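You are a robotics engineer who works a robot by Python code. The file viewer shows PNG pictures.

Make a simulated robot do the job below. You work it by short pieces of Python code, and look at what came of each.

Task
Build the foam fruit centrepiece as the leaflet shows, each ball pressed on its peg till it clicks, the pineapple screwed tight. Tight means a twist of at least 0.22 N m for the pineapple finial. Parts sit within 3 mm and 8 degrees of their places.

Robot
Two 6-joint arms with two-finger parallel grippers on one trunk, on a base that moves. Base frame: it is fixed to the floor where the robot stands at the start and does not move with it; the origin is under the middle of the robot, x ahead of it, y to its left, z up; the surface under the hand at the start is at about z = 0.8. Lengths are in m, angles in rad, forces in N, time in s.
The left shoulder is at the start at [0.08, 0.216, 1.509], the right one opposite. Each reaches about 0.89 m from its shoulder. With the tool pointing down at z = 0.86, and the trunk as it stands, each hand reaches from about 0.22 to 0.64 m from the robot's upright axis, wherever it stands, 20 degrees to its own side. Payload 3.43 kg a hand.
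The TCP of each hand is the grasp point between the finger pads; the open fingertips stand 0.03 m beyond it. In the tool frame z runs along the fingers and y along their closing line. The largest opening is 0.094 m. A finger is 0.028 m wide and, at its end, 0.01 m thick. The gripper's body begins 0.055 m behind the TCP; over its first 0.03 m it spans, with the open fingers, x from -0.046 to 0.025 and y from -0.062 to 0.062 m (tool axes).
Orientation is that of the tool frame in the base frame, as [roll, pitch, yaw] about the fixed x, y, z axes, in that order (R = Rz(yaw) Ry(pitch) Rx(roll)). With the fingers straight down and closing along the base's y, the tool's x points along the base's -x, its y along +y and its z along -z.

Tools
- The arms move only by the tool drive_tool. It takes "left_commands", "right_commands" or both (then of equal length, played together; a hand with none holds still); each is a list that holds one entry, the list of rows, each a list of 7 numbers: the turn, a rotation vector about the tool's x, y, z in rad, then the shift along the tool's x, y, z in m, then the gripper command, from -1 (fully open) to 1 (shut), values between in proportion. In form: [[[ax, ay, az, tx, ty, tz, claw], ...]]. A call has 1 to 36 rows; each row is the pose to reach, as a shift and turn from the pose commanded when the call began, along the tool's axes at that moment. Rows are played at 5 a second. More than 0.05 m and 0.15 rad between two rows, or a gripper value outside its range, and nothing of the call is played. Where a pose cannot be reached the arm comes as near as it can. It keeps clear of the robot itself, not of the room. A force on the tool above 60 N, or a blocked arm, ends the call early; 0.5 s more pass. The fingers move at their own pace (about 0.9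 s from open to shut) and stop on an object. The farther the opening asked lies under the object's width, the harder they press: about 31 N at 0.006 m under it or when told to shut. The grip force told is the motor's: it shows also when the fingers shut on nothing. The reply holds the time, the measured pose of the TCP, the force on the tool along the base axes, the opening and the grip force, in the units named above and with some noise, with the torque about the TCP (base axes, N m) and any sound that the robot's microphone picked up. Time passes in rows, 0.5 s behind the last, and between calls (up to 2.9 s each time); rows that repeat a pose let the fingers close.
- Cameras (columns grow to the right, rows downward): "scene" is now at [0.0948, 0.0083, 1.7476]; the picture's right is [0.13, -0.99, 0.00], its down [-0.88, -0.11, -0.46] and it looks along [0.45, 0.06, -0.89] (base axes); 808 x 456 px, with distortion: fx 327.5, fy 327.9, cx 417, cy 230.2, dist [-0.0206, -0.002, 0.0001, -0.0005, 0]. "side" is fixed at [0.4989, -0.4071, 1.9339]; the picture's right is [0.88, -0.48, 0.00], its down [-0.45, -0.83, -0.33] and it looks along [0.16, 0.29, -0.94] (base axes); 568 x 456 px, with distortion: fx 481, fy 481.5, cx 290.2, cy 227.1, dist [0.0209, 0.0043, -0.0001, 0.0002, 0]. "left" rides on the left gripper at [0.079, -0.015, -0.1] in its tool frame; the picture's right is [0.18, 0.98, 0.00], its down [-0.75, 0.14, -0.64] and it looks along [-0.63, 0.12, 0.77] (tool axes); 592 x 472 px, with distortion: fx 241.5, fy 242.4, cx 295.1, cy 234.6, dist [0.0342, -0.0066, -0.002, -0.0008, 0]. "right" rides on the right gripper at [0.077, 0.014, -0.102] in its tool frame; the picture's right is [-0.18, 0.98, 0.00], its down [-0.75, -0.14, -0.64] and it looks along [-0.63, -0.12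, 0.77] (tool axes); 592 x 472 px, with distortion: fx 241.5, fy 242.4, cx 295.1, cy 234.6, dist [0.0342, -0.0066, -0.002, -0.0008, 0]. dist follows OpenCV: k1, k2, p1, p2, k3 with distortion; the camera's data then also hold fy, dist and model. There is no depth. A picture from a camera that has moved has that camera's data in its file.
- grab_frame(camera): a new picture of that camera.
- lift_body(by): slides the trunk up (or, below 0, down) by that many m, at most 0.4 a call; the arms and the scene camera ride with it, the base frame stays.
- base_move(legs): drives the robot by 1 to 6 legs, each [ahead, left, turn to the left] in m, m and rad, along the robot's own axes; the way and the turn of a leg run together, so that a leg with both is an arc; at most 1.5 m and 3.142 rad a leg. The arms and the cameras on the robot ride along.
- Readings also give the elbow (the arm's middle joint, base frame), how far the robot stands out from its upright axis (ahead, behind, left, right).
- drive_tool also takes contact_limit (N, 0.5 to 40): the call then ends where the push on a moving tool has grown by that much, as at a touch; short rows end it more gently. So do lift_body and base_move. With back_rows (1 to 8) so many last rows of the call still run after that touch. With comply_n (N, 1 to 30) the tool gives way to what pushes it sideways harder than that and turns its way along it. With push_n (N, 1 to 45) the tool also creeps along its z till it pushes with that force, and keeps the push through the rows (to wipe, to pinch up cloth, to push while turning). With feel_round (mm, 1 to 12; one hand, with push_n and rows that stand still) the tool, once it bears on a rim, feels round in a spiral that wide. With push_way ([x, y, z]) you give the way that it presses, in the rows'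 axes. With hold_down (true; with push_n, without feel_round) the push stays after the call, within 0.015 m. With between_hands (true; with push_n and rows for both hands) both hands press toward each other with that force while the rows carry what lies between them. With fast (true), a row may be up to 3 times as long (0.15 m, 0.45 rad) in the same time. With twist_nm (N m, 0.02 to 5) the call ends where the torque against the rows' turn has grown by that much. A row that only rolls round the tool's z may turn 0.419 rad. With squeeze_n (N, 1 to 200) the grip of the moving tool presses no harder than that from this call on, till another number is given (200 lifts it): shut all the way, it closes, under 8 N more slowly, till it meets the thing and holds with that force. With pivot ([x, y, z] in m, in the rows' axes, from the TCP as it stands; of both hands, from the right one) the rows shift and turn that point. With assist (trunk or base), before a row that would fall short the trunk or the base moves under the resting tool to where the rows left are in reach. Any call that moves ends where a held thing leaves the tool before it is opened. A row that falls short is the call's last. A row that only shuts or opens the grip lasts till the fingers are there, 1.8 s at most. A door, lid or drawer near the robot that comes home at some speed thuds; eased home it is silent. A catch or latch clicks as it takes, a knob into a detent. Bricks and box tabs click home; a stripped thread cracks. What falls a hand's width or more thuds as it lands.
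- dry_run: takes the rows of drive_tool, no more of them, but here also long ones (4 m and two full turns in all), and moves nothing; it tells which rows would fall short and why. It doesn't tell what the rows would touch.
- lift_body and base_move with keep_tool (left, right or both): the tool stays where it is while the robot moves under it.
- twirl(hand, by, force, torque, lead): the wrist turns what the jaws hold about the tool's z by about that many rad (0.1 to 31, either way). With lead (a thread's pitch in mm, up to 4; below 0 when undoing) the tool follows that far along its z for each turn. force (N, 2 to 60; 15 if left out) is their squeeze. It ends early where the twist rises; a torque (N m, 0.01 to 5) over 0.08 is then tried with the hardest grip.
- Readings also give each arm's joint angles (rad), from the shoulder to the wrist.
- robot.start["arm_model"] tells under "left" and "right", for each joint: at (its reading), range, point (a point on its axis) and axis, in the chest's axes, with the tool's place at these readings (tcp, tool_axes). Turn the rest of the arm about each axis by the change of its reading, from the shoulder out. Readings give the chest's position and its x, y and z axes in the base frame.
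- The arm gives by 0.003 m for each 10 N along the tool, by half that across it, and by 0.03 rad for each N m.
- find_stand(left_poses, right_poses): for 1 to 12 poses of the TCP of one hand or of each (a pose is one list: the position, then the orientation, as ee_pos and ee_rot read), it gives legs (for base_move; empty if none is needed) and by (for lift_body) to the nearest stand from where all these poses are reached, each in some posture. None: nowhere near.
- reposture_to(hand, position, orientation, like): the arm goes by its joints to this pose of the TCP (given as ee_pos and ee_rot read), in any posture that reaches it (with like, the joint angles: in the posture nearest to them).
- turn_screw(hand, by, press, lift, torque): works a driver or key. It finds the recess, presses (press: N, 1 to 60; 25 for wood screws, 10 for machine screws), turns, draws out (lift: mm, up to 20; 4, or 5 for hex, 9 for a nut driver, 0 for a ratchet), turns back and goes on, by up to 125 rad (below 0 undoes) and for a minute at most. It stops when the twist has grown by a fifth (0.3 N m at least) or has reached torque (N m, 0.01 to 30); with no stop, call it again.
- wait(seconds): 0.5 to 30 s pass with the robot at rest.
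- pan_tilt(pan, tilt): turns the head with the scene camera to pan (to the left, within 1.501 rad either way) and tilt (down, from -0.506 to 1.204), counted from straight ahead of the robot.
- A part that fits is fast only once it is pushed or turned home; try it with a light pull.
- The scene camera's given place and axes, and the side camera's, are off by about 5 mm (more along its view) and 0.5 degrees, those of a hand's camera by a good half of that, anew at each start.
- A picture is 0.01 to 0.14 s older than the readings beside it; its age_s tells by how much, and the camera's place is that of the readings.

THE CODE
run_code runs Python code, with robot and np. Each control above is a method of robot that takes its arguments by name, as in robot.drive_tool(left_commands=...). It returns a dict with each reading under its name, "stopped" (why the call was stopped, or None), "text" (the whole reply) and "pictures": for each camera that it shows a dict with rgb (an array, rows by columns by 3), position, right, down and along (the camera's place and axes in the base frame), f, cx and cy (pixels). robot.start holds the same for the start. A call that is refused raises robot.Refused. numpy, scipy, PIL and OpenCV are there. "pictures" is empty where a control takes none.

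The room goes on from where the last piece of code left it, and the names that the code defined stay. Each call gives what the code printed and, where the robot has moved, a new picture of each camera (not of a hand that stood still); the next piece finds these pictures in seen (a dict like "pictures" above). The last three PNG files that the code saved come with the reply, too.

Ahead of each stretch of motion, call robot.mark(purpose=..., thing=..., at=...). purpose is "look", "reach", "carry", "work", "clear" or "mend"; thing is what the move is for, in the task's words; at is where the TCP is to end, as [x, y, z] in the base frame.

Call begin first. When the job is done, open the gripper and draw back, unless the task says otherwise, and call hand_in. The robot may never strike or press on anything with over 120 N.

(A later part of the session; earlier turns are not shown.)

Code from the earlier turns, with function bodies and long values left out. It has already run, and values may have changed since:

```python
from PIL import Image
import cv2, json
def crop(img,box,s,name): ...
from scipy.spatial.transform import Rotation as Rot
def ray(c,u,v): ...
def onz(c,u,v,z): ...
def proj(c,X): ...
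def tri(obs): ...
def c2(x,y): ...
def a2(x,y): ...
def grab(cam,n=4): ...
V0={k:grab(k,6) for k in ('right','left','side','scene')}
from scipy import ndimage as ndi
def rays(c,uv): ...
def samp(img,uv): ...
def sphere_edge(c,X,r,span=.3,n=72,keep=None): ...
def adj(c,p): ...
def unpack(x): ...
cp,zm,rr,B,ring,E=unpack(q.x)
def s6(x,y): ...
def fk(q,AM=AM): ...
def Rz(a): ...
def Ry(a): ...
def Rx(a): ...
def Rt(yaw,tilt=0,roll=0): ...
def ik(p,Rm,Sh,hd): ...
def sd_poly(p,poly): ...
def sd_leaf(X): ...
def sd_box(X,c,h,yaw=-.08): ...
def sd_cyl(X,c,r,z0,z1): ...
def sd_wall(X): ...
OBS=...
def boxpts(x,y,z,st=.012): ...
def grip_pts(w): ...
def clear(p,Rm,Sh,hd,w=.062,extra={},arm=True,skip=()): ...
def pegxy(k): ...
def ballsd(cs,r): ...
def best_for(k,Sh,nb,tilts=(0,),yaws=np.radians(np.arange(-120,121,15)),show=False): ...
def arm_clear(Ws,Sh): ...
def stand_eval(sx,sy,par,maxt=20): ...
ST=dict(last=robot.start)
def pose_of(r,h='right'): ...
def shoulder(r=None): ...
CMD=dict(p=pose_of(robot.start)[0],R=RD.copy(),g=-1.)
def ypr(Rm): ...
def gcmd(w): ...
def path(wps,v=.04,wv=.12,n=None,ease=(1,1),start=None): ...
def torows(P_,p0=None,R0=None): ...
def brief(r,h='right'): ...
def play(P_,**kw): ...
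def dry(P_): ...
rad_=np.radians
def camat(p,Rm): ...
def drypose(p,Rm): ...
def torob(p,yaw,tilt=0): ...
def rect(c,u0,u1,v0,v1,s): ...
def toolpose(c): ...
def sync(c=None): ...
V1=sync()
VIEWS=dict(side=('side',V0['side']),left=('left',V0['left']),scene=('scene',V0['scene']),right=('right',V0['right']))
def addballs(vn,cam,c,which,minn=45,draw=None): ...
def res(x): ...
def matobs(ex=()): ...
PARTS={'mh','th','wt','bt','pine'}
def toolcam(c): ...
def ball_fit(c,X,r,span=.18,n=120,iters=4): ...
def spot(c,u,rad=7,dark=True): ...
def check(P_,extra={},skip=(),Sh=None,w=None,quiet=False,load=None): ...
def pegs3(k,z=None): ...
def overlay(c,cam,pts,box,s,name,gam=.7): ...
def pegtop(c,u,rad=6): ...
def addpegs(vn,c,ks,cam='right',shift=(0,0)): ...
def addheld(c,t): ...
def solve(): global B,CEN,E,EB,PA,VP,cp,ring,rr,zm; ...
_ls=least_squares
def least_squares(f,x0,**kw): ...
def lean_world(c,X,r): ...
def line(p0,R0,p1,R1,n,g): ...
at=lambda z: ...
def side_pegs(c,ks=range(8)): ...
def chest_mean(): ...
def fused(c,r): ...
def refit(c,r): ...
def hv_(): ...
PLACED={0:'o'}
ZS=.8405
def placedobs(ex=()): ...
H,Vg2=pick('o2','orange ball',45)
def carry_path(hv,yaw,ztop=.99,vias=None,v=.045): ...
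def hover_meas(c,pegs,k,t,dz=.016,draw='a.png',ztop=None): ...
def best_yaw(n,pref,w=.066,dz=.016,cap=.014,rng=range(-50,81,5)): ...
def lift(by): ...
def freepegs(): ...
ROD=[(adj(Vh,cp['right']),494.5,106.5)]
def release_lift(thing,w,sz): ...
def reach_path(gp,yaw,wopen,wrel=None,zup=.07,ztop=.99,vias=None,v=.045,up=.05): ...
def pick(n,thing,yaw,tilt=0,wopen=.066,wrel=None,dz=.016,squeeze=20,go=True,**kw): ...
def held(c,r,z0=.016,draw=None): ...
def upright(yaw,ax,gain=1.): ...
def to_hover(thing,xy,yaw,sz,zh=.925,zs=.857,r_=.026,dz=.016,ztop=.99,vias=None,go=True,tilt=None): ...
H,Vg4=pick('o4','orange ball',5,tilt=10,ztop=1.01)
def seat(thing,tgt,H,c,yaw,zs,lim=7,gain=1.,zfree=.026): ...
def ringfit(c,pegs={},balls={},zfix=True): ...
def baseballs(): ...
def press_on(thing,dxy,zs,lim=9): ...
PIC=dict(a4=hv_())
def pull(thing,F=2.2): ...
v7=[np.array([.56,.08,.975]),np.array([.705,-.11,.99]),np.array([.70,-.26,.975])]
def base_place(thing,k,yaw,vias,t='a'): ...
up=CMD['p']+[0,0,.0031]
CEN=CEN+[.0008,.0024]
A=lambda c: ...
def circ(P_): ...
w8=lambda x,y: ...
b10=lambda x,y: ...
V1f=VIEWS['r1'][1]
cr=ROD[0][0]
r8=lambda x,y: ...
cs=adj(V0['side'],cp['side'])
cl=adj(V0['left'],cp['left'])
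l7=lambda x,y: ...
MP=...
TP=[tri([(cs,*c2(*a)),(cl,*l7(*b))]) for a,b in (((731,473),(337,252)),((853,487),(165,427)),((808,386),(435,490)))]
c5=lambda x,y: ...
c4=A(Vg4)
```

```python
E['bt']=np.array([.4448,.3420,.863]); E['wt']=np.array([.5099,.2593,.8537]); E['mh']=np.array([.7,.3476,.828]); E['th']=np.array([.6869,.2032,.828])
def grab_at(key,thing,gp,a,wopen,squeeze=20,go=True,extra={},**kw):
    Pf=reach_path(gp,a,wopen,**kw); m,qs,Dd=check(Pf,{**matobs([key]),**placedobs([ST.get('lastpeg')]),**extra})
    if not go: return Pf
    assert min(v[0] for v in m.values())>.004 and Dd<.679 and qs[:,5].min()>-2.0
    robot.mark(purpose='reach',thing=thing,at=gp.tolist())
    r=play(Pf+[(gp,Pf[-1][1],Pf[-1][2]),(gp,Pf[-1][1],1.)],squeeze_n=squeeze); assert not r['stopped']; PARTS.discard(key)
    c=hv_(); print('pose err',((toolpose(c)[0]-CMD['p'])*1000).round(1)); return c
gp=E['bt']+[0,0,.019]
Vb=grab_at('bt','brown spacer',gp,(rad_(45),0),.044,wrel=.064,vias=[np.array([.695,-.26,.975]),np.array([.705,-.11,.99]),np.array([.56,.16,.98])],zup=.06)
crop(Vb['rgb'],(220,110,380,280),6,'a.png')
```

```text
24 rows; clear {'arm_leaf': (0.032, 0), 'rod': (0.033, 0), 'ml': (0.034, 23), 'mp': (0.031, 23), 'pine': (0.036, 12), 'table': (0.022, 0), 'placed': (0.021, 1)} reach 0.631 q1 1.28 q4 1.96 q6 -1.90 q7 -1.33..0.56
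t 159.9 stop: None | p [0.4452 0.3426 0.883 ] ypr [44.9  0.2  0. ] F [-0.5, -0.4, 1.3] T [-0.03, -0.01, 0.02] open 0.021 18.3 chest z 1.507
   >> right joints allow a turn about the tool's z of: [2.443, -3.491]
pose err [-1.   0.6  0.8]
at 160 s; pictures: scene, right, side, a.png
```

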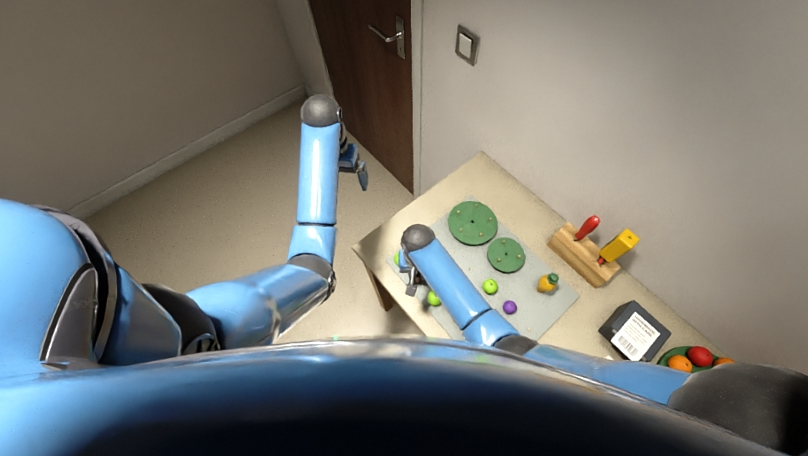

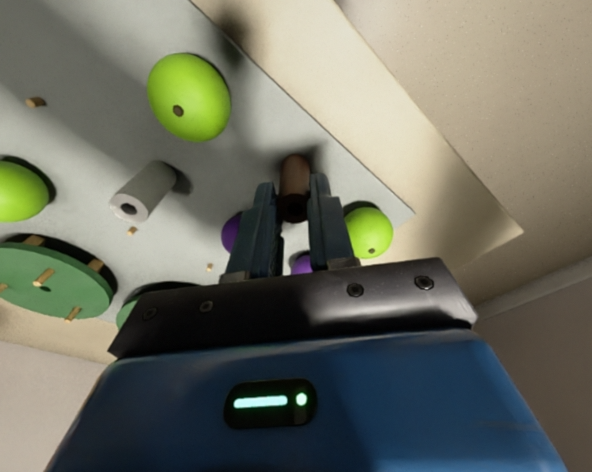

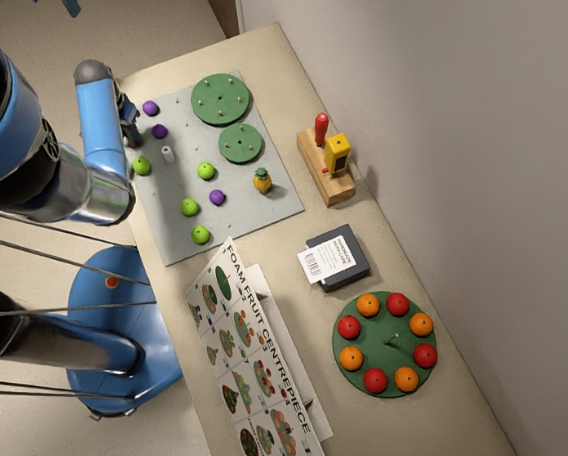

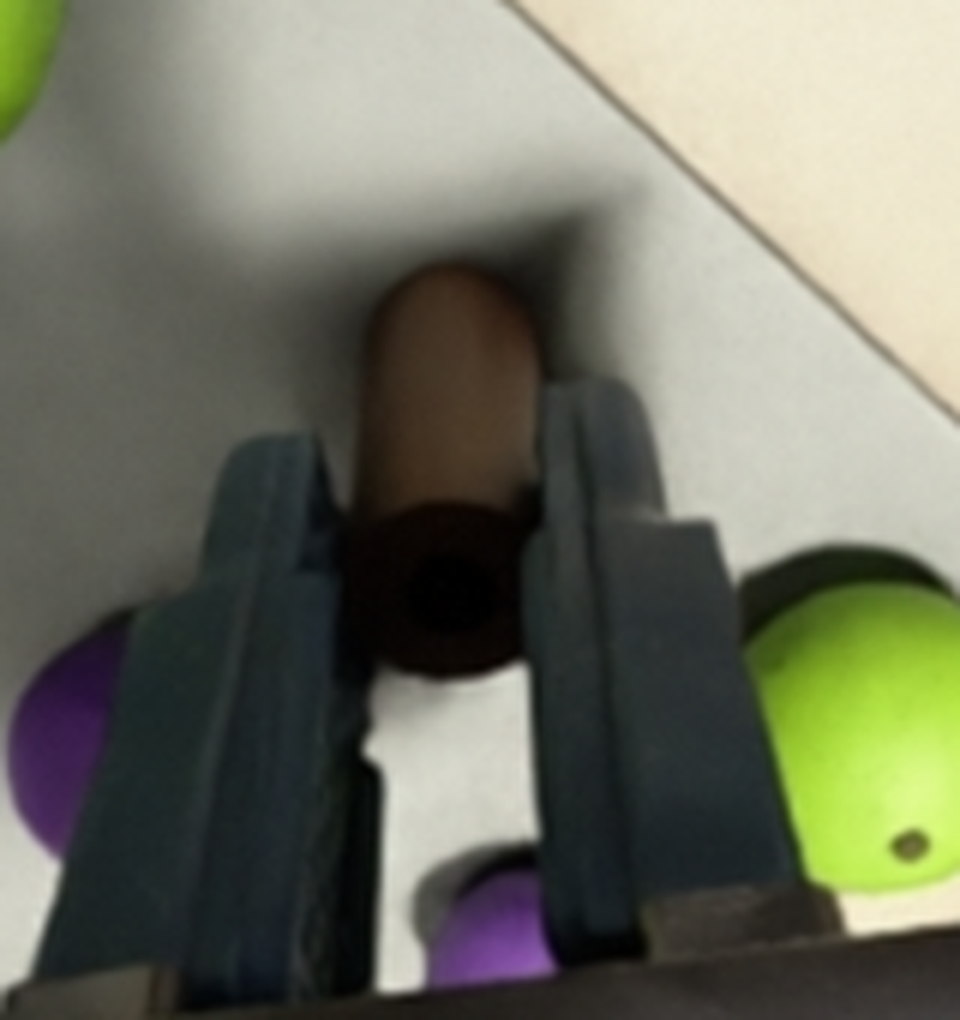

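```python
def tubeload(top,Lg): return [[0,0,z,.0115] for z in np.linspace(top+.008,top+Lg-.008,6)]
ST['tilt']=0; ST['lastpeg']=None
hv=np.r_[CEN,1.07]
Pd=carry_path(hv,rad_(-40),vias=[np.array([.55,.16,.995]),np.array([.68,-.10,1.015]),np.array([.73,-.31,1.06])])
m,qs,Dd=check(Pd,{**matobs(),**placedobs()},w=.022,load=tubeload(.02,.058))
assert min(v[0] for v in m.values())>.012 and qs[:,5].min()>-1.99
robot.mark(purpose='carry',thing='brown spacer',at=[*CEN,.896])
r=play(Pd); Vh=hv_(); print('pose err',((toolpose(Vh)[0]-CMD['p'])*1000).round(1))
T=ringfit(Vh,{},baseballs())
overlay(Vh,'right',[[*CEN,.9485],[*CEN,.816]],(230,80,370,250),6,'a.png',gam=.6)
```

```text
23 rows; clear {'L_rod': (0.037, 21), 'L_mp': (0.043, 0), 'L_pine': (0.035, 10)} reach 0.579 q1 1.37 q4 2.08 q6 -1.99 q7 -0.03..0.57
t 165.1 stop: None | p [ 0.7433 -0.4061  1.0701] ypr [-39.7  -0.1  -0. ] F [-0.1, -0.3, -0.3] T [0.04, 0.0, 0.0] open 0.021 19.0 chest z 1.507
   >> right joints allow a turn about the tool's z of: [2.967, -2.967]
pose err [-0.3  0.1 -0.2]
  ball 0 [ 1.8 -0.3 -3.4] at z [ 1.2 -0.5] 120 
  ball 6 [ 1.1 -0.7 -1.9] at z [ 1.3 -0.4] 120 
  ball 4 [ 2.3 -3.8 -6.8] at z [ 1.3 -0.7] 120 no
  ball 2 [ 4.5 -2.1 -7.7] at z [ 1.2 -0.5] 120 no
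  ball 1 [ 2.5 -0.6 -4. ] at z [ 1.  -0.5] 120 
  ball 3 [-0.6 -0.6 -5.6] at z [-2.4  1.5] 57 no
  ball 5 [ 0.9 -2.  -4.5] at z [ 1.1 -0.4] 120 
  ball 7 [ 1.3 -0.3 -2.9] at z [ 1.4 -0.3] 90 
  fit [ 1.2 -0.5 -0.3] deg -0.05 rms 0.25
at 165 s; pictures: scene, right, side, a.png
```

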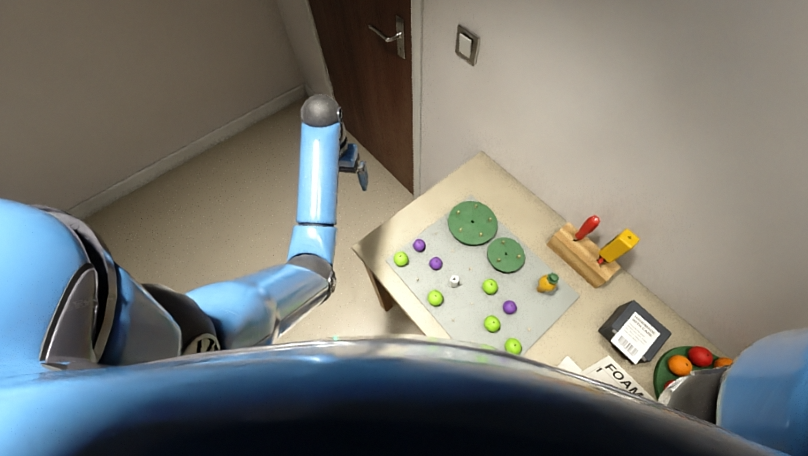

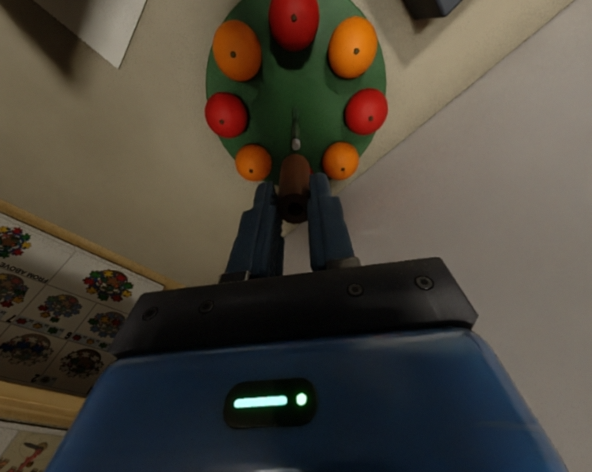

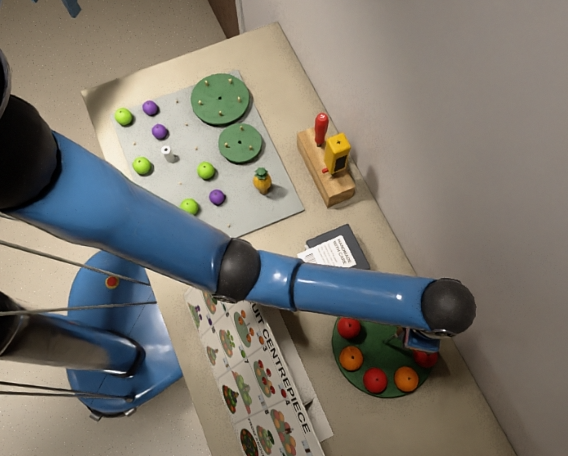

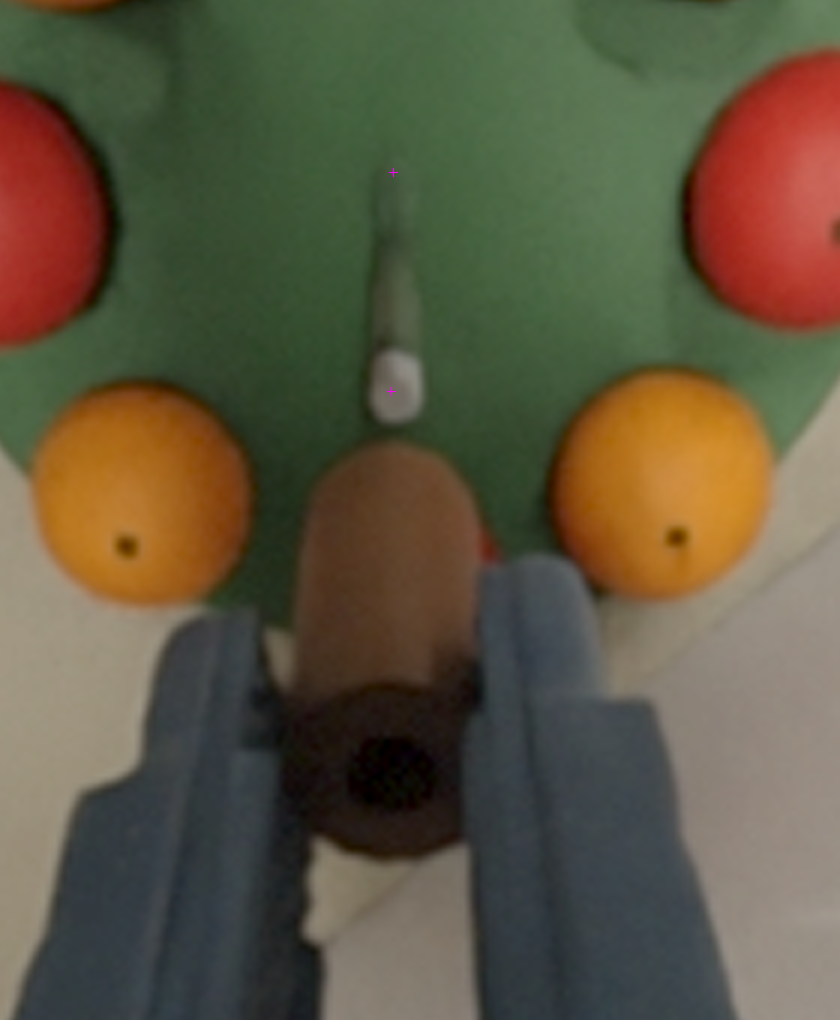

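```python
def edgefit(c,model,x0,sig,iters=4,span=4,draw=None,box=None,s=6,gmin=2.5):
    """model(x)->(points, points nudged along the edge); refine x on picture gradients"""
    x=np.array(x0,float); img=(255*(c['rgb']/255.)**.7)
    for it in range(iters):
        X,X2=model(x); u=proj(c,X); t=proj(c,X2)-u; t/=np.linalg.norm(t,axis=1)[:,None]; nrm=np.c_[-t[:,1],t[:,0]]
        sp=span*(1,.7,.5,.5,.5,.5)[it]; sv=np.linspace(-sp,sp,41); col=samp(img,u[:,None]+sv[None,:,None]*nrm[:,None]); st=sv[1]-sv[0]
        g=np.linalg.norm(ndi.gaussian_filter1d(col,.6/st,axis=1,order=1),axis=2)/st; k=g[:,2:-2].argmax(1)+2; i=np.arange(len(u))
        den=g[i,k-1]-2*g[i,k]+g[i,k+1]; off=np.clip(.5*(g[i,k-1]-g[i,k+1])/np.where(abs(den)<1e-9,1e-9,den),-.5,.5)
        w=u+(sv[k]+off*st)[:,None]*nrm; ok=(g[i,k]>gmin)&(k>2)&(k<38)&(u[:,0]>3)&(u[:,0]<c['rgb'].shape[1]-4)&(u[:,1]>3)&(u[:,1]<c['rgb'].shape[0]-4)
        f=lambda y:np.r_[(((proj(c,model(y)[0])-w)*nrm).sum(1)/.35)[ok],(y-x0)/np.array(sig)*2]
        sol=_ls(f,x,x_scale=np.array(sig),loss='cauchy'); x=sol.x
    r_=sol.fun[:ok.sum()]*.35; print('  edges',ok.sum(),'of',len(ok),'inl',(abs(r_)<.6).sum(),'mad %.2f'%np.median(abs(r_)))
    if draw:
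        im=cv2.resize((255*(c['rgb']/255.)**.6).astype(np.uint8),None,fx=s,fy=s,interpolation=cv2.INTER_CUBIC)
        for p_ in proj(c,model(x)[0]):
            if abs(p_).max()<2000: cv2.circle(im,tuple(np.round((p_+.5)*s-.5).astype(int)),1,(0,255,255),-1)
        Image.fromarray(im[box[1]*s:box[3]*s,box[0]*s:box[2]*s]).save(draw)
    return x
def ringpts(c0,ax,r_,ang):
    ax=ax/np.linalg.norm(ax); e1=np.array([1.,0,0])-ax*ax[0]; e1/=np.linalg.norm(e1); e2=np.cross(ax,e1)
    f=lambda a:c0+r_*(np.cos(a)[:,None]*e1+np.sin(a)[:,None]*e2); return f(ang),f(ang+.01)
def tube_model(Lg,cam):
    def m(x):
        top=x[:3]; ax=np.array([x[3],x[4],1.]); ax/=np.linalg.norm(ax); bot=top+ax*Lg; R_=x[5]
        parts=[ringpts(top,ax,R_,np.radians(np.r_[np.arange(-45,46,7),np.arange(140,221,7)])),ringpts(top,ax,.0047,np.radians(np.arange(0,360,20))),ringpts(bot,ax,R_,np.radians(np.arange(-62,75,4)))]
        v=cam-top; v-=ax*(v@ax); dv=np.linalg.norm(v); v/=dv; w=np.cross(ax,v); ca=R_/dv
        for sg,t0 in ((1,.65),(-1,.35)):
            o=R_*(ca*v+sg*np.sqrt(1-ca*ca)*w); t=np.linspace(t0,1,9)[:,None]*Lg; parts.append((top+o+t*ax,top+o+(t+.001)*ax))
        return np.vstack([p[0] for p in parts]),np.vstack([p[1] for p in parts])
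    return m
def fit_tube(c,Lg,z0,draw='a.png'):
    t=toolcam(c); x=edgefit(t,tube_model(Lg,t['position']),[0,0,z0,0,0,.0111],[.005,.001,.001,.05,.03,.0003],draw=draw,box=(250,120,340,240),s=8)
    ax=np.array([x[3],x[4],1.]); ax/=np.linalg.norm(ax); print('  tube top',(x[:3]*1000).round(1),'lean deg',np.degrees(x[3:5]).round(2),'r %.4f'%x[5],'foot',((x[:3]+ax*Lg)*1000).round(1)); return x[:3]+ax*Lg,ax
def fit_rod(c,X0,draw='b.png',ang=None):
    ca=A(c); v=X0-ca['position']; a0=np.arctan2(v[1],v[0])
    m=lambda x:ringpts(np.array([x[0],x[1],X0[2]-.0005]),np.array([0,0,1.]),x[2],a0+np.radians(np.arange(-95,96,8)))
    u=proj(ca,X0)[0].astype(int); x=edgefit(ca,m,[X0[0],X0[1],.004],[.003,.003,.0003],span=3,draw=draw,box=(u[0]-20,u[1]-20,u[0]+20,u[1]+20),s=14); print('  rod',x); return x[:2]
foot,ax=fit_tube(Vb,.058,.02,None); foot,ax=fit_tube(Vh,.058,.02)
rx=fit_rod(Vh,T(np.r_[CEN,.9488])); print('ring centre',T(np.r_[CEN,.9488]))
p_,R_=toolpose(Vh); print('foot world',p_+R_@foot)
```

```text
edges 96 of 96 inl 81 mad 0.25
  tube top [-2.4 -0.2 20. ] lean deg [0.83 0.15] r 0.0110 foot [-1.6 -0.  78. ]
  edges 95 of 96 inl 85 mad 0.17
  tube top [-2.7 -0.1 20.3] lean deg [ 0.16 -0.03] r 0.0111 foot [-2.6 -0.2 78.3]
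  edges 24 of 24 inl 24 mad 0.07
  rod [ 0.7441 -0.4055  0.004 ]
ring centre [ 0.7441 -0.4057  0.9485]
foot world [ 0.7443 -0.4067  0.9915]
at 165 s; pictures: a.png, b.png
```

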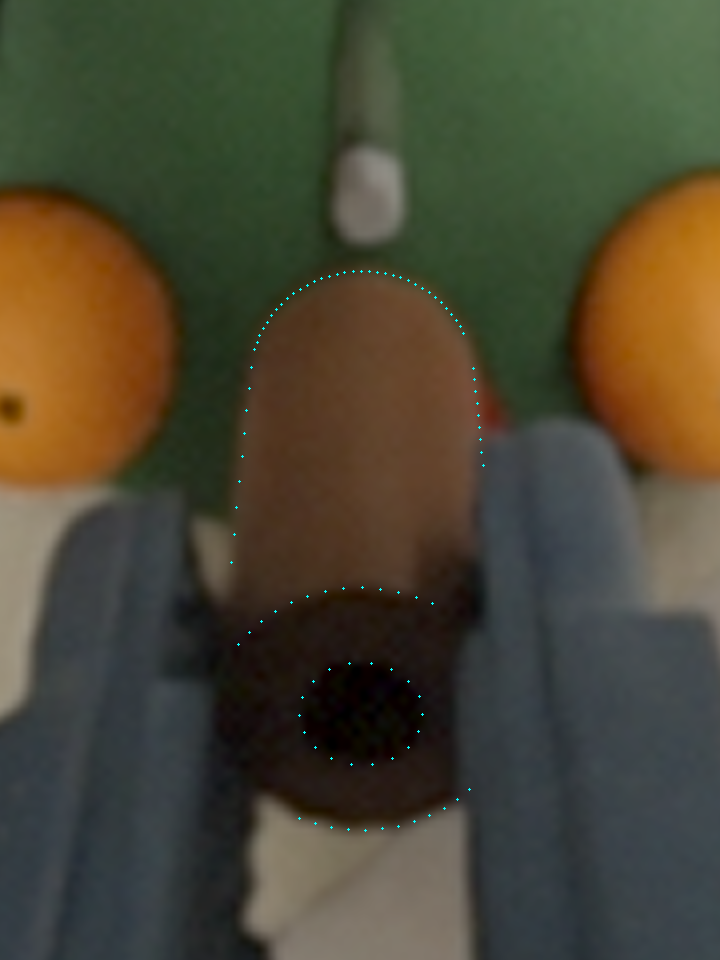

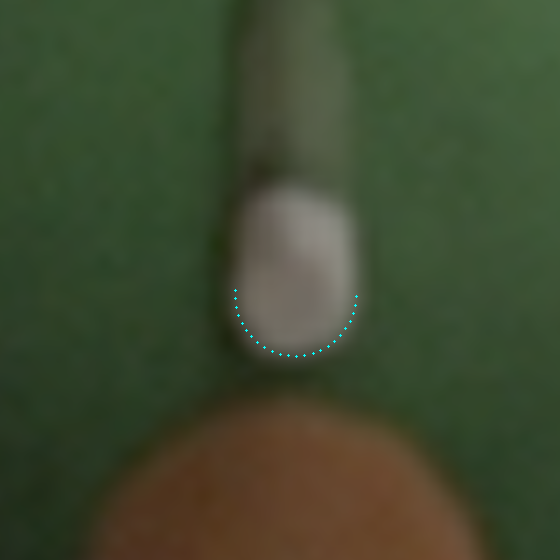

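```python
def thread_on(thing,c,foot,Rp,rx,zend,lim=4.5,zfree=.954,n=14):
    e=toolpose(c)[0]-CMD['p']; CMD['p']=CMD['p']+.6*e; err=.4*e; err[2]=0
    at=lambda z:np.r_[rx,z]-Rp@foot-err; ST['at']=at; ST['Rp']=Rp; ST['hb']=foot
    robot.mark(purpose='carry',thing=thing,at=at(zend).tolist())
    r=play(path([(at(zfree),ypr(Rp),None)],v=.02))
    r=play(line(CMD['p'],Rp,at(zend),Rp,n,1.),contact_limit=lim)
    c2_=hv_(); pp,RR=toolpose(c2_); print('foot at',pp+RR@foot,'want',np.r_[rx,zend])
    CMD['R']=Rp; CMD['p']=np.r_[at(zend)[:2],pp[2] if r['stopped'] else at(zend)[2]]
    return r,c2_
r,c=thread_on('brown spacer',Vh,foot,CMD['R'],rx,.8185)
```

```text
t 166.6 stop: None | p [ 0.743  -0.4036  1.0329] ypr [-39.7  -0.1  -0. ] F [0.3, -0.1, -0.5] T [0.01, 0.0, 0.03] open 0.021 18.4 chest z 1.507
   >> right joints allow a turn about the tool's z of: [2.967, -2.967]
t 170.3 stop: stopped in row 8 (right hand): the force on the tool changed by as much as was asked; the commanded pose now lies on the row's line, as far along as the tool got | p [ 0.7437 -0.4032  0.962 ] ypr [-39.7  -0.1  -0.1] F [0.4, -2.3, -0.1] T [-0.06, 0.01, -0.03] open 0.0211 18.5 chest z 1.5077
   >> right joints allow a turn about the tool's z of: [2.967, -2.967] | stopped in row 8 (right hand): the force on the tool changed by as much as was asked; the commanded pose now lies on the row's line, as far along as the tool got
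foot at [ 0.7449 -0.4048  0.8843] want [ 0.7441 -0.4055  0.8185]
at 170 s; pictures: scene, right, side
```

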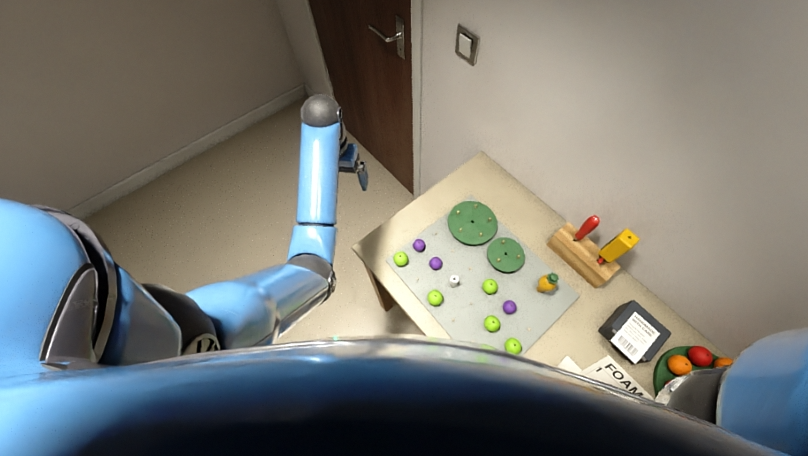

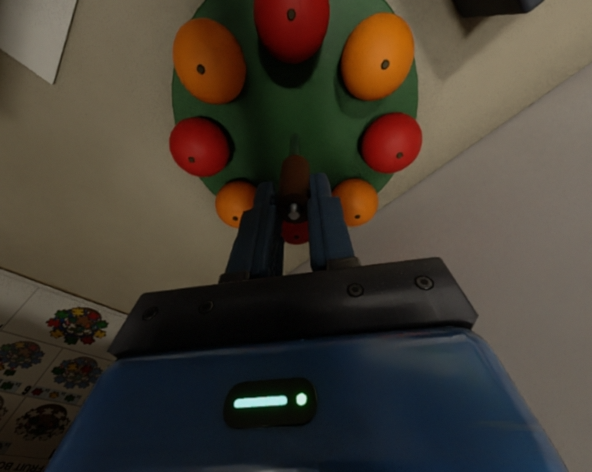

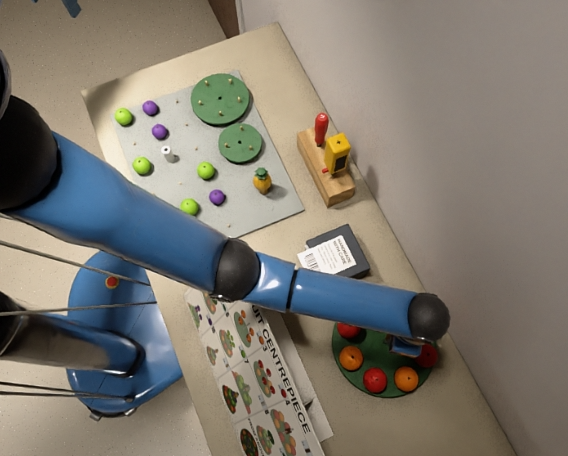

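```python
p1=CMD['p']+[0,-.0009,-.004]; pe=np.r_[p1[:2]+[0,-.0002],ST['at'](.8185)[2]]
robot.mark(purpose='carry',thing='brown spacer',at=pe.tolist())
r=play([(p1,CMD['R'],1.)]+line(p1,CMD['R'],pe,CMD['R'],7,1.),contact_limit=7)
c=hv_(); pp,RR=toolpose(c); print('foot at',pp+RR@foot); T=ringfit(c,{},baseballs())
if r['stopped']: CMD['R']=ST['Rp']; CMD['p']=np.r_[pe[:2],pp[2]]
crop(c['rgb'],(220,110,380,280),5,'a.png')
```

```text
t 173.3 stop: None | p [ 0.7432 -0.4061  0.8974] ypr [-39.7  -0.1  -0. ] F [0.3, 1.0, -0.8] T [0.0, 0.03, 0.0] open 0.0211 18.7 chest z 1.5074
   >> right joints allow a turn about the tool's z of: [2.967, -2.967]
foot at [ 0.7453 -0.4069  0.8188]
  ball 0 [ 2.3 -0.6 -0.8] at z [ 2.  -0.7] 106 
  ball 6 [ 2.1 -0.3 -0.2] at z [ 2.1 -0.2] 117 
  ball 4 [ 3.  -6.5 -5.1] at z [ 1.5 -1.7] 78 no
  ball 2 [ 3.8 -1.5 -2.3] at z [ 1.7 -0.5] 62 
  ball 1 [ 4.2 -0.6 -2.7] at z [ 2.2 -0.5] 110 
  ball 5 [ 1.6 -1.  -1.2] at z [ 1.7 -0.1] 114 
  ball 7 [ 2.  -0.5  0.1] at z [ 2.  -0.5] 74 
  fit [ 2.  -0.6 -0.3] deg -0.11 rms 0.44
at 173 s; pictures: scene, right, side, a.png
```

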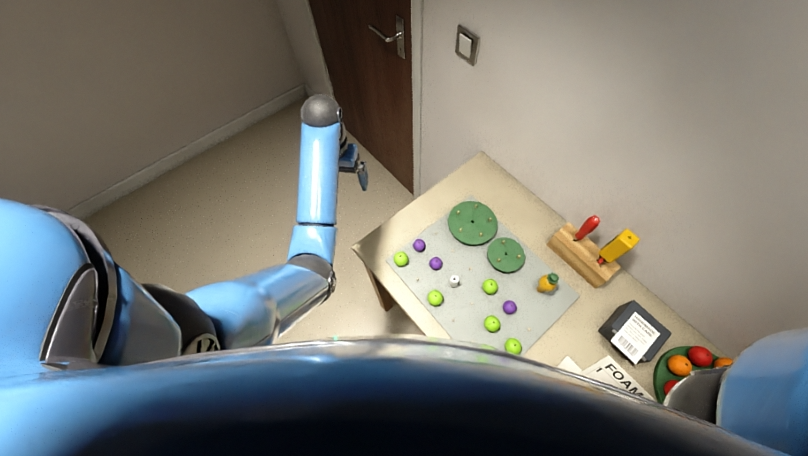

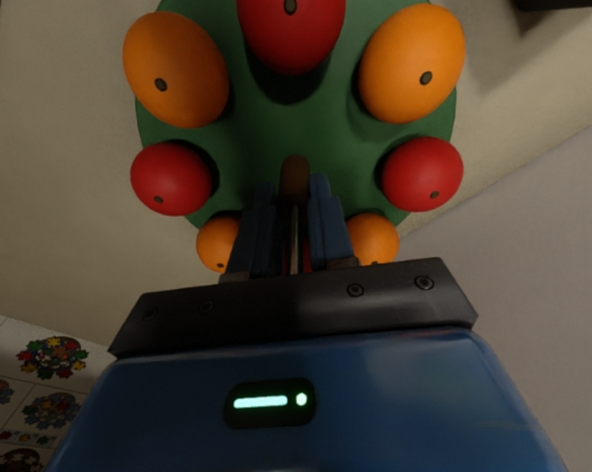

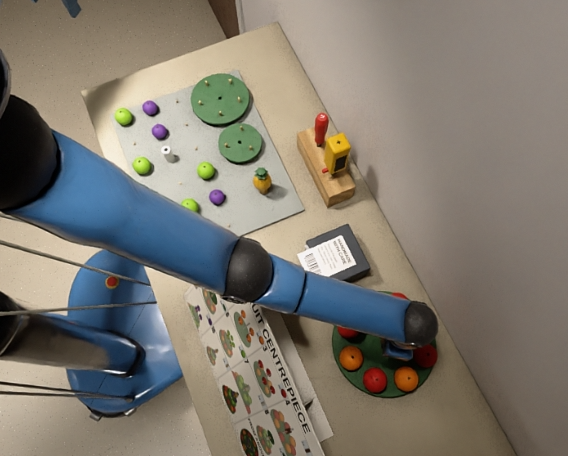

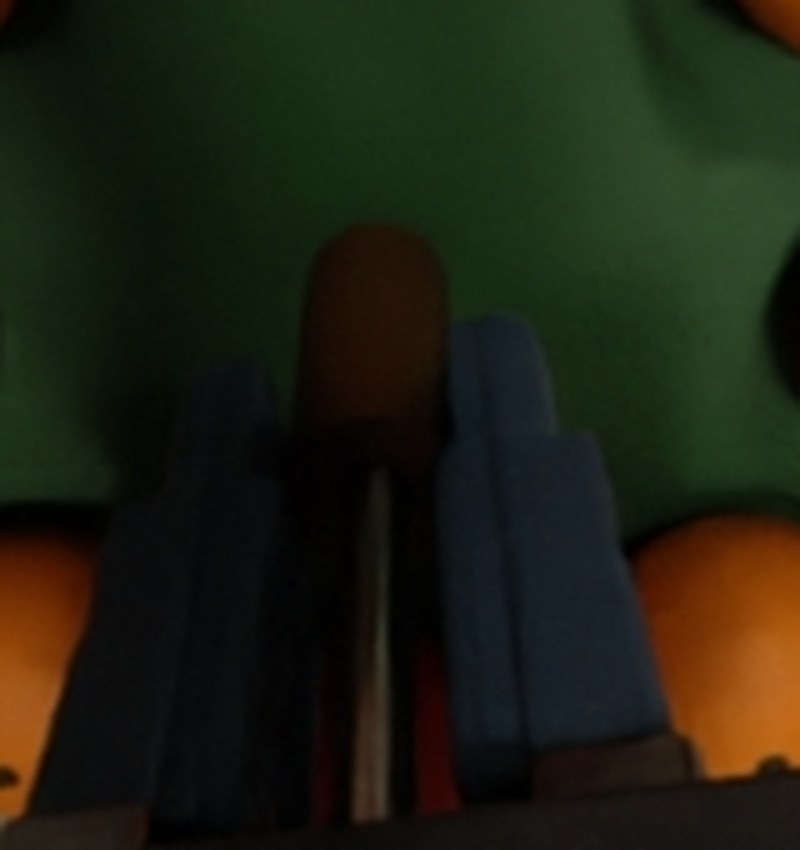

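```python
CEN=CEN+[.0007,.0002]
OBS['tube']=lambda X:sd_cyl(X,CEN,.011,.8,.874)
pa=rad_(-113); gp=np.r_[E['mh'][:2]+.054*np.array([np.cos(pa),np.sin(pa)]),.861]
vias=[np.array([.725,-.31,1.005]),np.array([.70,-.11,1.0]),np.array([.68,.13,.985])]
def reach_path(gp,yaw,wopen,wrel=None,zup=.07,ztop=.99,vias=None,v=.045,up=.05):
    p0=CMD['p']; y0=ypr(CMD['R']); g1=gcmd(wrel or wopen); g2=gcmd(wopen); isopen=CMD['g']<.9; ye=np.array((list(np.atleast_1d(yaw))+[0,0])[:3])
    if isopen: g1=CMD['g']
    w=[(p0+[0,0,up],y0,g1)] if up else []
    pts=[p0+[0,0,up]]+list(vias)+[gp+[0,0,zup]]; s=np.r_[0,np.cumsum(np.linalg.norm(np.diff(pts,axis=0),axis=1))]; s/=s[-1]
    for p_,t in zip(pts[1:],s[1:]): w.append((p_,y0*(1-t)+ye*t,g1+(g2-g1)*t))
    w.append((gp,ye,g2))
    return ([] if isopen else [(p0,CMD['R'],g1)])+path(w,v=v,start=(p0,CMD['R'],g1))
Pf=grab_at('mh','large disc',gp,(rad_(-23),0),.03,wrel=.042,vias=vias,up=.092,zup=.06,go=False)
for p_,R_,g_ in Pf[:7]: print(p_,round(g_,2))
```

```text
24 rows; clear {'rod': (0.001, 0), 'tube': (0.009, 0), 'th': (0.012, 23), 'pine': (0.038, 15), 'table': (0.028, 23), 'placed': (0.035, 0)} reach 0.661 q1 1.37 q4 1.90 q6 -1.88 q7 -0.02..1.23
[ 0.7424 -0.4049  0.8968] 0.11
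[ 0.7424 -0.4049  0.9098] 0.11
[ 0.7424 -0.4049  0.9379] 0.11
[ 0.7424 -0.4049  0.9813] 0.11
[ 0.7361 -0.3725  0.9999] 0.12
[ 0.7283 -0.3302  1.0043] 0.13
[ 0.7216 -0.2874  1.0049] 0.15
at 173 s; pictures: none, as the robot has not moved
```

```python
def grab_at(key,thing,gp,a,wopen,squeeze=20,go=True,extra={},**kw):
    Pf=reach_path(gp,a,wopen,**kw); m,qs,Dd=check(Pf[1:],{**matobs([key]),**placedobs([ST.get('lastpeg')]),**extra})
    if not go: return Pf
    assert min(v[0] for v in m.values())>.004 and Dd<.679 and qs[:,5].min()>-2.0
    robot.mark(purpose='reach',thing=thing,at=gp.tolist())
    r=play(Pf+[(gp,Pf[-1][1],Pf[-1][2]),(gp,Pf[-1][1],1.)],squeeze_n=squeeze); assert not r['stopped']; PARTS.discard(key)
    c=hv_(); print('pose err',((toolpose(c)[0]-CMD['p'])*1000).round(1)); return c
Vm=grab_at('mh','large disc',gp,(rad_(-23),0),.03,squeeze=200,wrel=.042,vias=vias,up=.103,zup=.06)
crop(Vm['rgb'],(220,40,560,280),4,'a.png')
```

```text
23 rows; clear {'rod': (0.014, 0), 'tube': (0.011, 0), 'th': (0.012, 22), 'pine': (0.038, 14), 'table': (0.028, 22), 'placed': (0.042, 0)} reach 0.656 q1 1.37 q4 1.90 q6 -1.88 q7 -0.02..1.23
t 179.8 stop: None | p [0.6798 0.2976 0.862 ] ypr [-22.8   0.    0.1] F [0.8, -0.4, 0.4] T [-0.04, 0.01, -0.01] open 0.0049 31.4 chest z 1.5074
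   >> right joints allow a turn about the tool's z of: [1.745, -4.189]
pose err [ 0.4 -0.3  1.5]
at 180 s; pictures: scene, right, side, a.png
```

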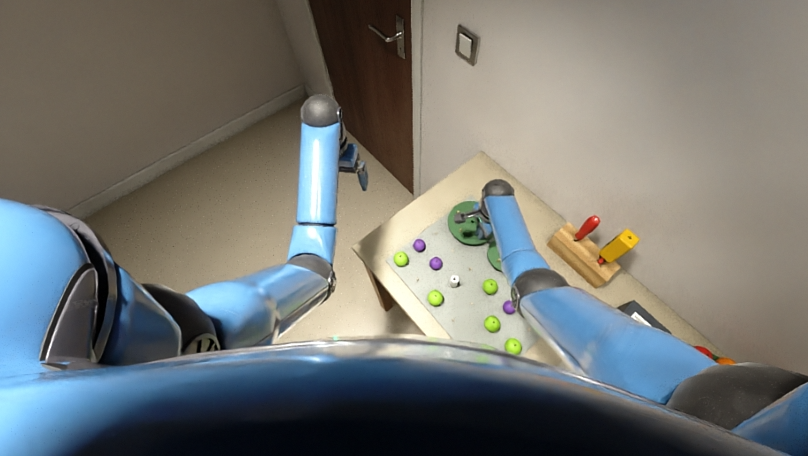

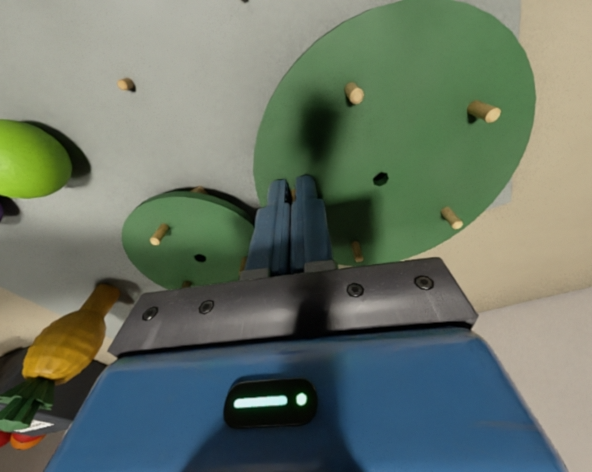

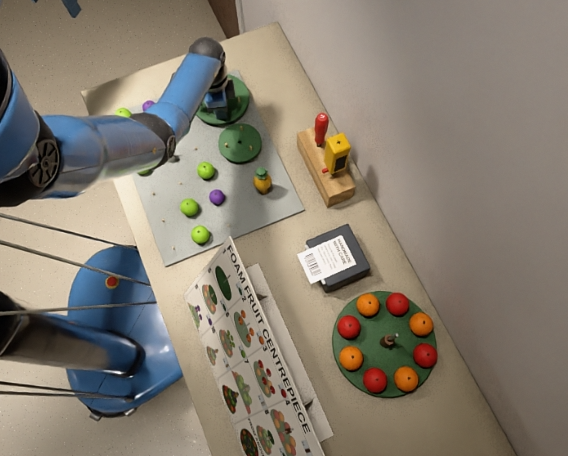

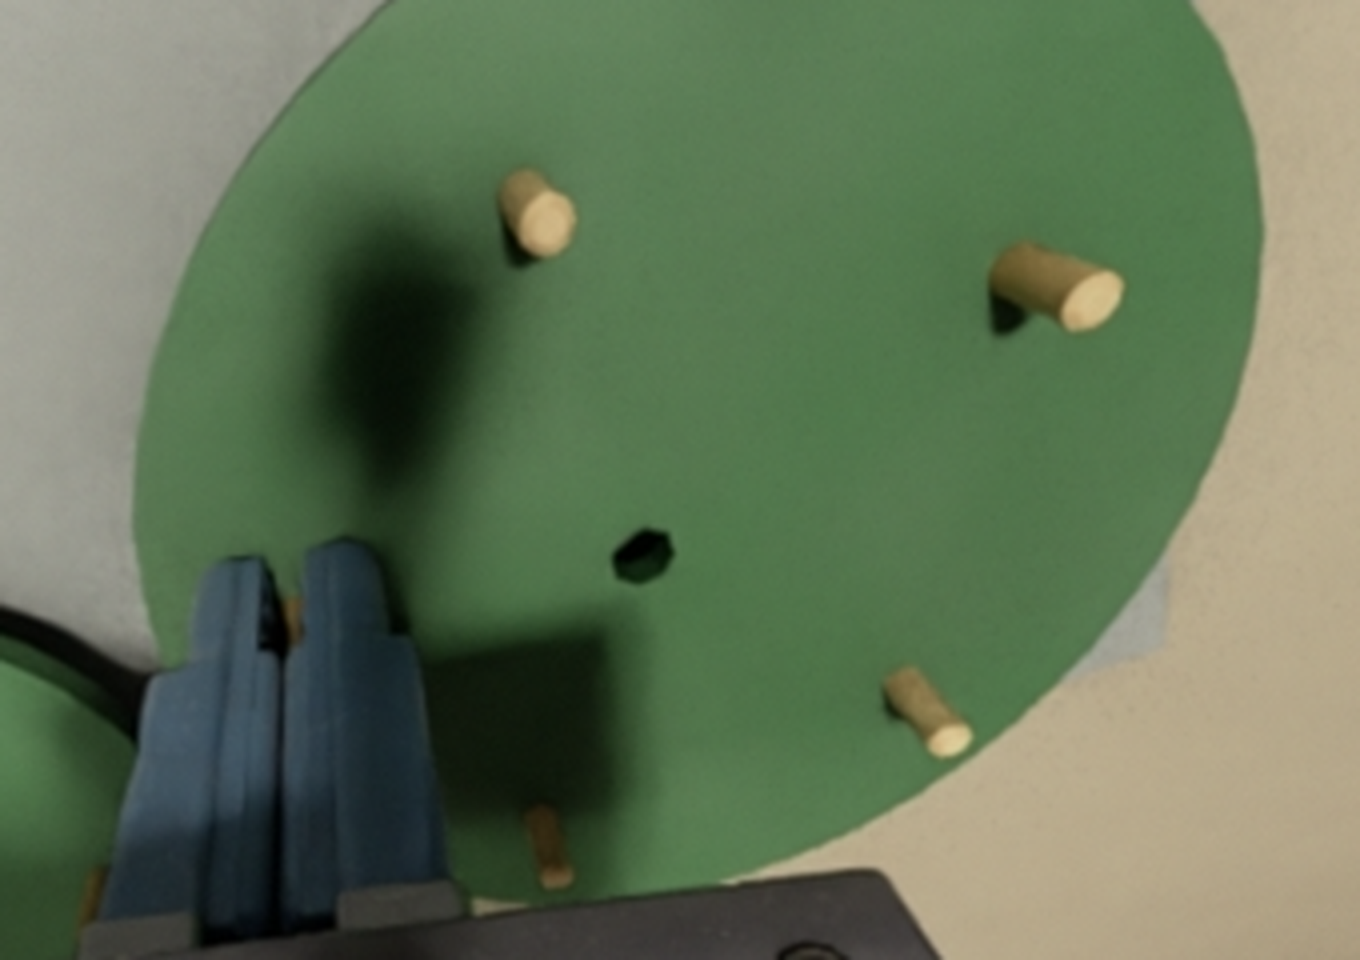

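```python
def disc_model(R_,rp,npeg,hp=.0145,skip=(0,),rim=None,free=False):
    def m(x):
        c0=x[:3]; M=Rot.from_rotvec([x[3],x[4],0]).as_matrix(); ax=M[:,2]
        Rr,rpp,hpp=(x[6],x[7],x[8]) if free else (R_,rp,hp)
        parts=[ringpts(c0,ax,Rr,np.radians(rim if rim is not None else np.arange(-60,178,3))),ringpts(c0,ax,.0047,np.radians(np.arange(0,360,20)))]
        for k in range(npeg):
            if k in skip: continue
            a=x[5]+2*np.pi*k/npeg; parts.append(ringpts(c0+M@np.array([rpp*np.cos(a),rpp*np.sin(a),-hpp]),ax,.003,np.radians(np.arange(0,360,30))))
        return np.vstack([p[0] for p in parts]),np.vstack([p[1] for p in parts])
    return m
t=toolcam(Vm)
xd=edgefit(t,disc_model(0,0,5,free=True),[-.001,.054,.0345,0,0,-np.pi/2,.078,.054,.0145],[.004,.004,.001,.004,.004,.05,.002,.001,.002],span=6,iters=5,draw='a.png',box=(220,0,560,280),s=4)
print(xd*1000,np.degrees(xd[3:6]))
up=CMD['p']+[0,0,.03]; robot.mark(purpose='carry',thing='large disc',at=[.7235,-.456,.913])
r=play(path([(up,ypr(CMD['R']),None)],v=.012)); Vm2=hv_()
DM=disc_model(xd[6],xd[7],5,xd[8])
x2=edgefit(toolcam(Vm2),DM,xd[:6],[.004,.004,.004,.06,.06,.05],span=8,iters=5,draw='b.png',box=(220,0,560,280),s=4); print(x2*1000,np.degrees(x2[3:6]))
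```

```text
edges 138 of 146 inl 114 mad 0.20
[    0.0476    54.1341    34.5597    -0.0009    -3.544  -1566.802     78.6121    54.2514    16.4023] [ -0.      -0.2031 -89.7711]
t 181.3 stop: None | p [0.6798 0.2993 0.8929] ypr [-22.8  -0.    0. ] F [0.0, -0.1, -1.3] T [-0.06, 0.04, 0.01] open 0.0049 31.3 chest z 1.5074
   >> right joints allow a turn about the tool's z of: [1.745, -4.189]
  edges 138 of 146 inl 116 mad 0.20
[    0.01      54.1509    34.611      0.6408    -4.0268 -1566.9669] [  0.0367  -0.2307 -89.7806]
at 181 s; pictures: scene, right, side, a.png, b.png
```

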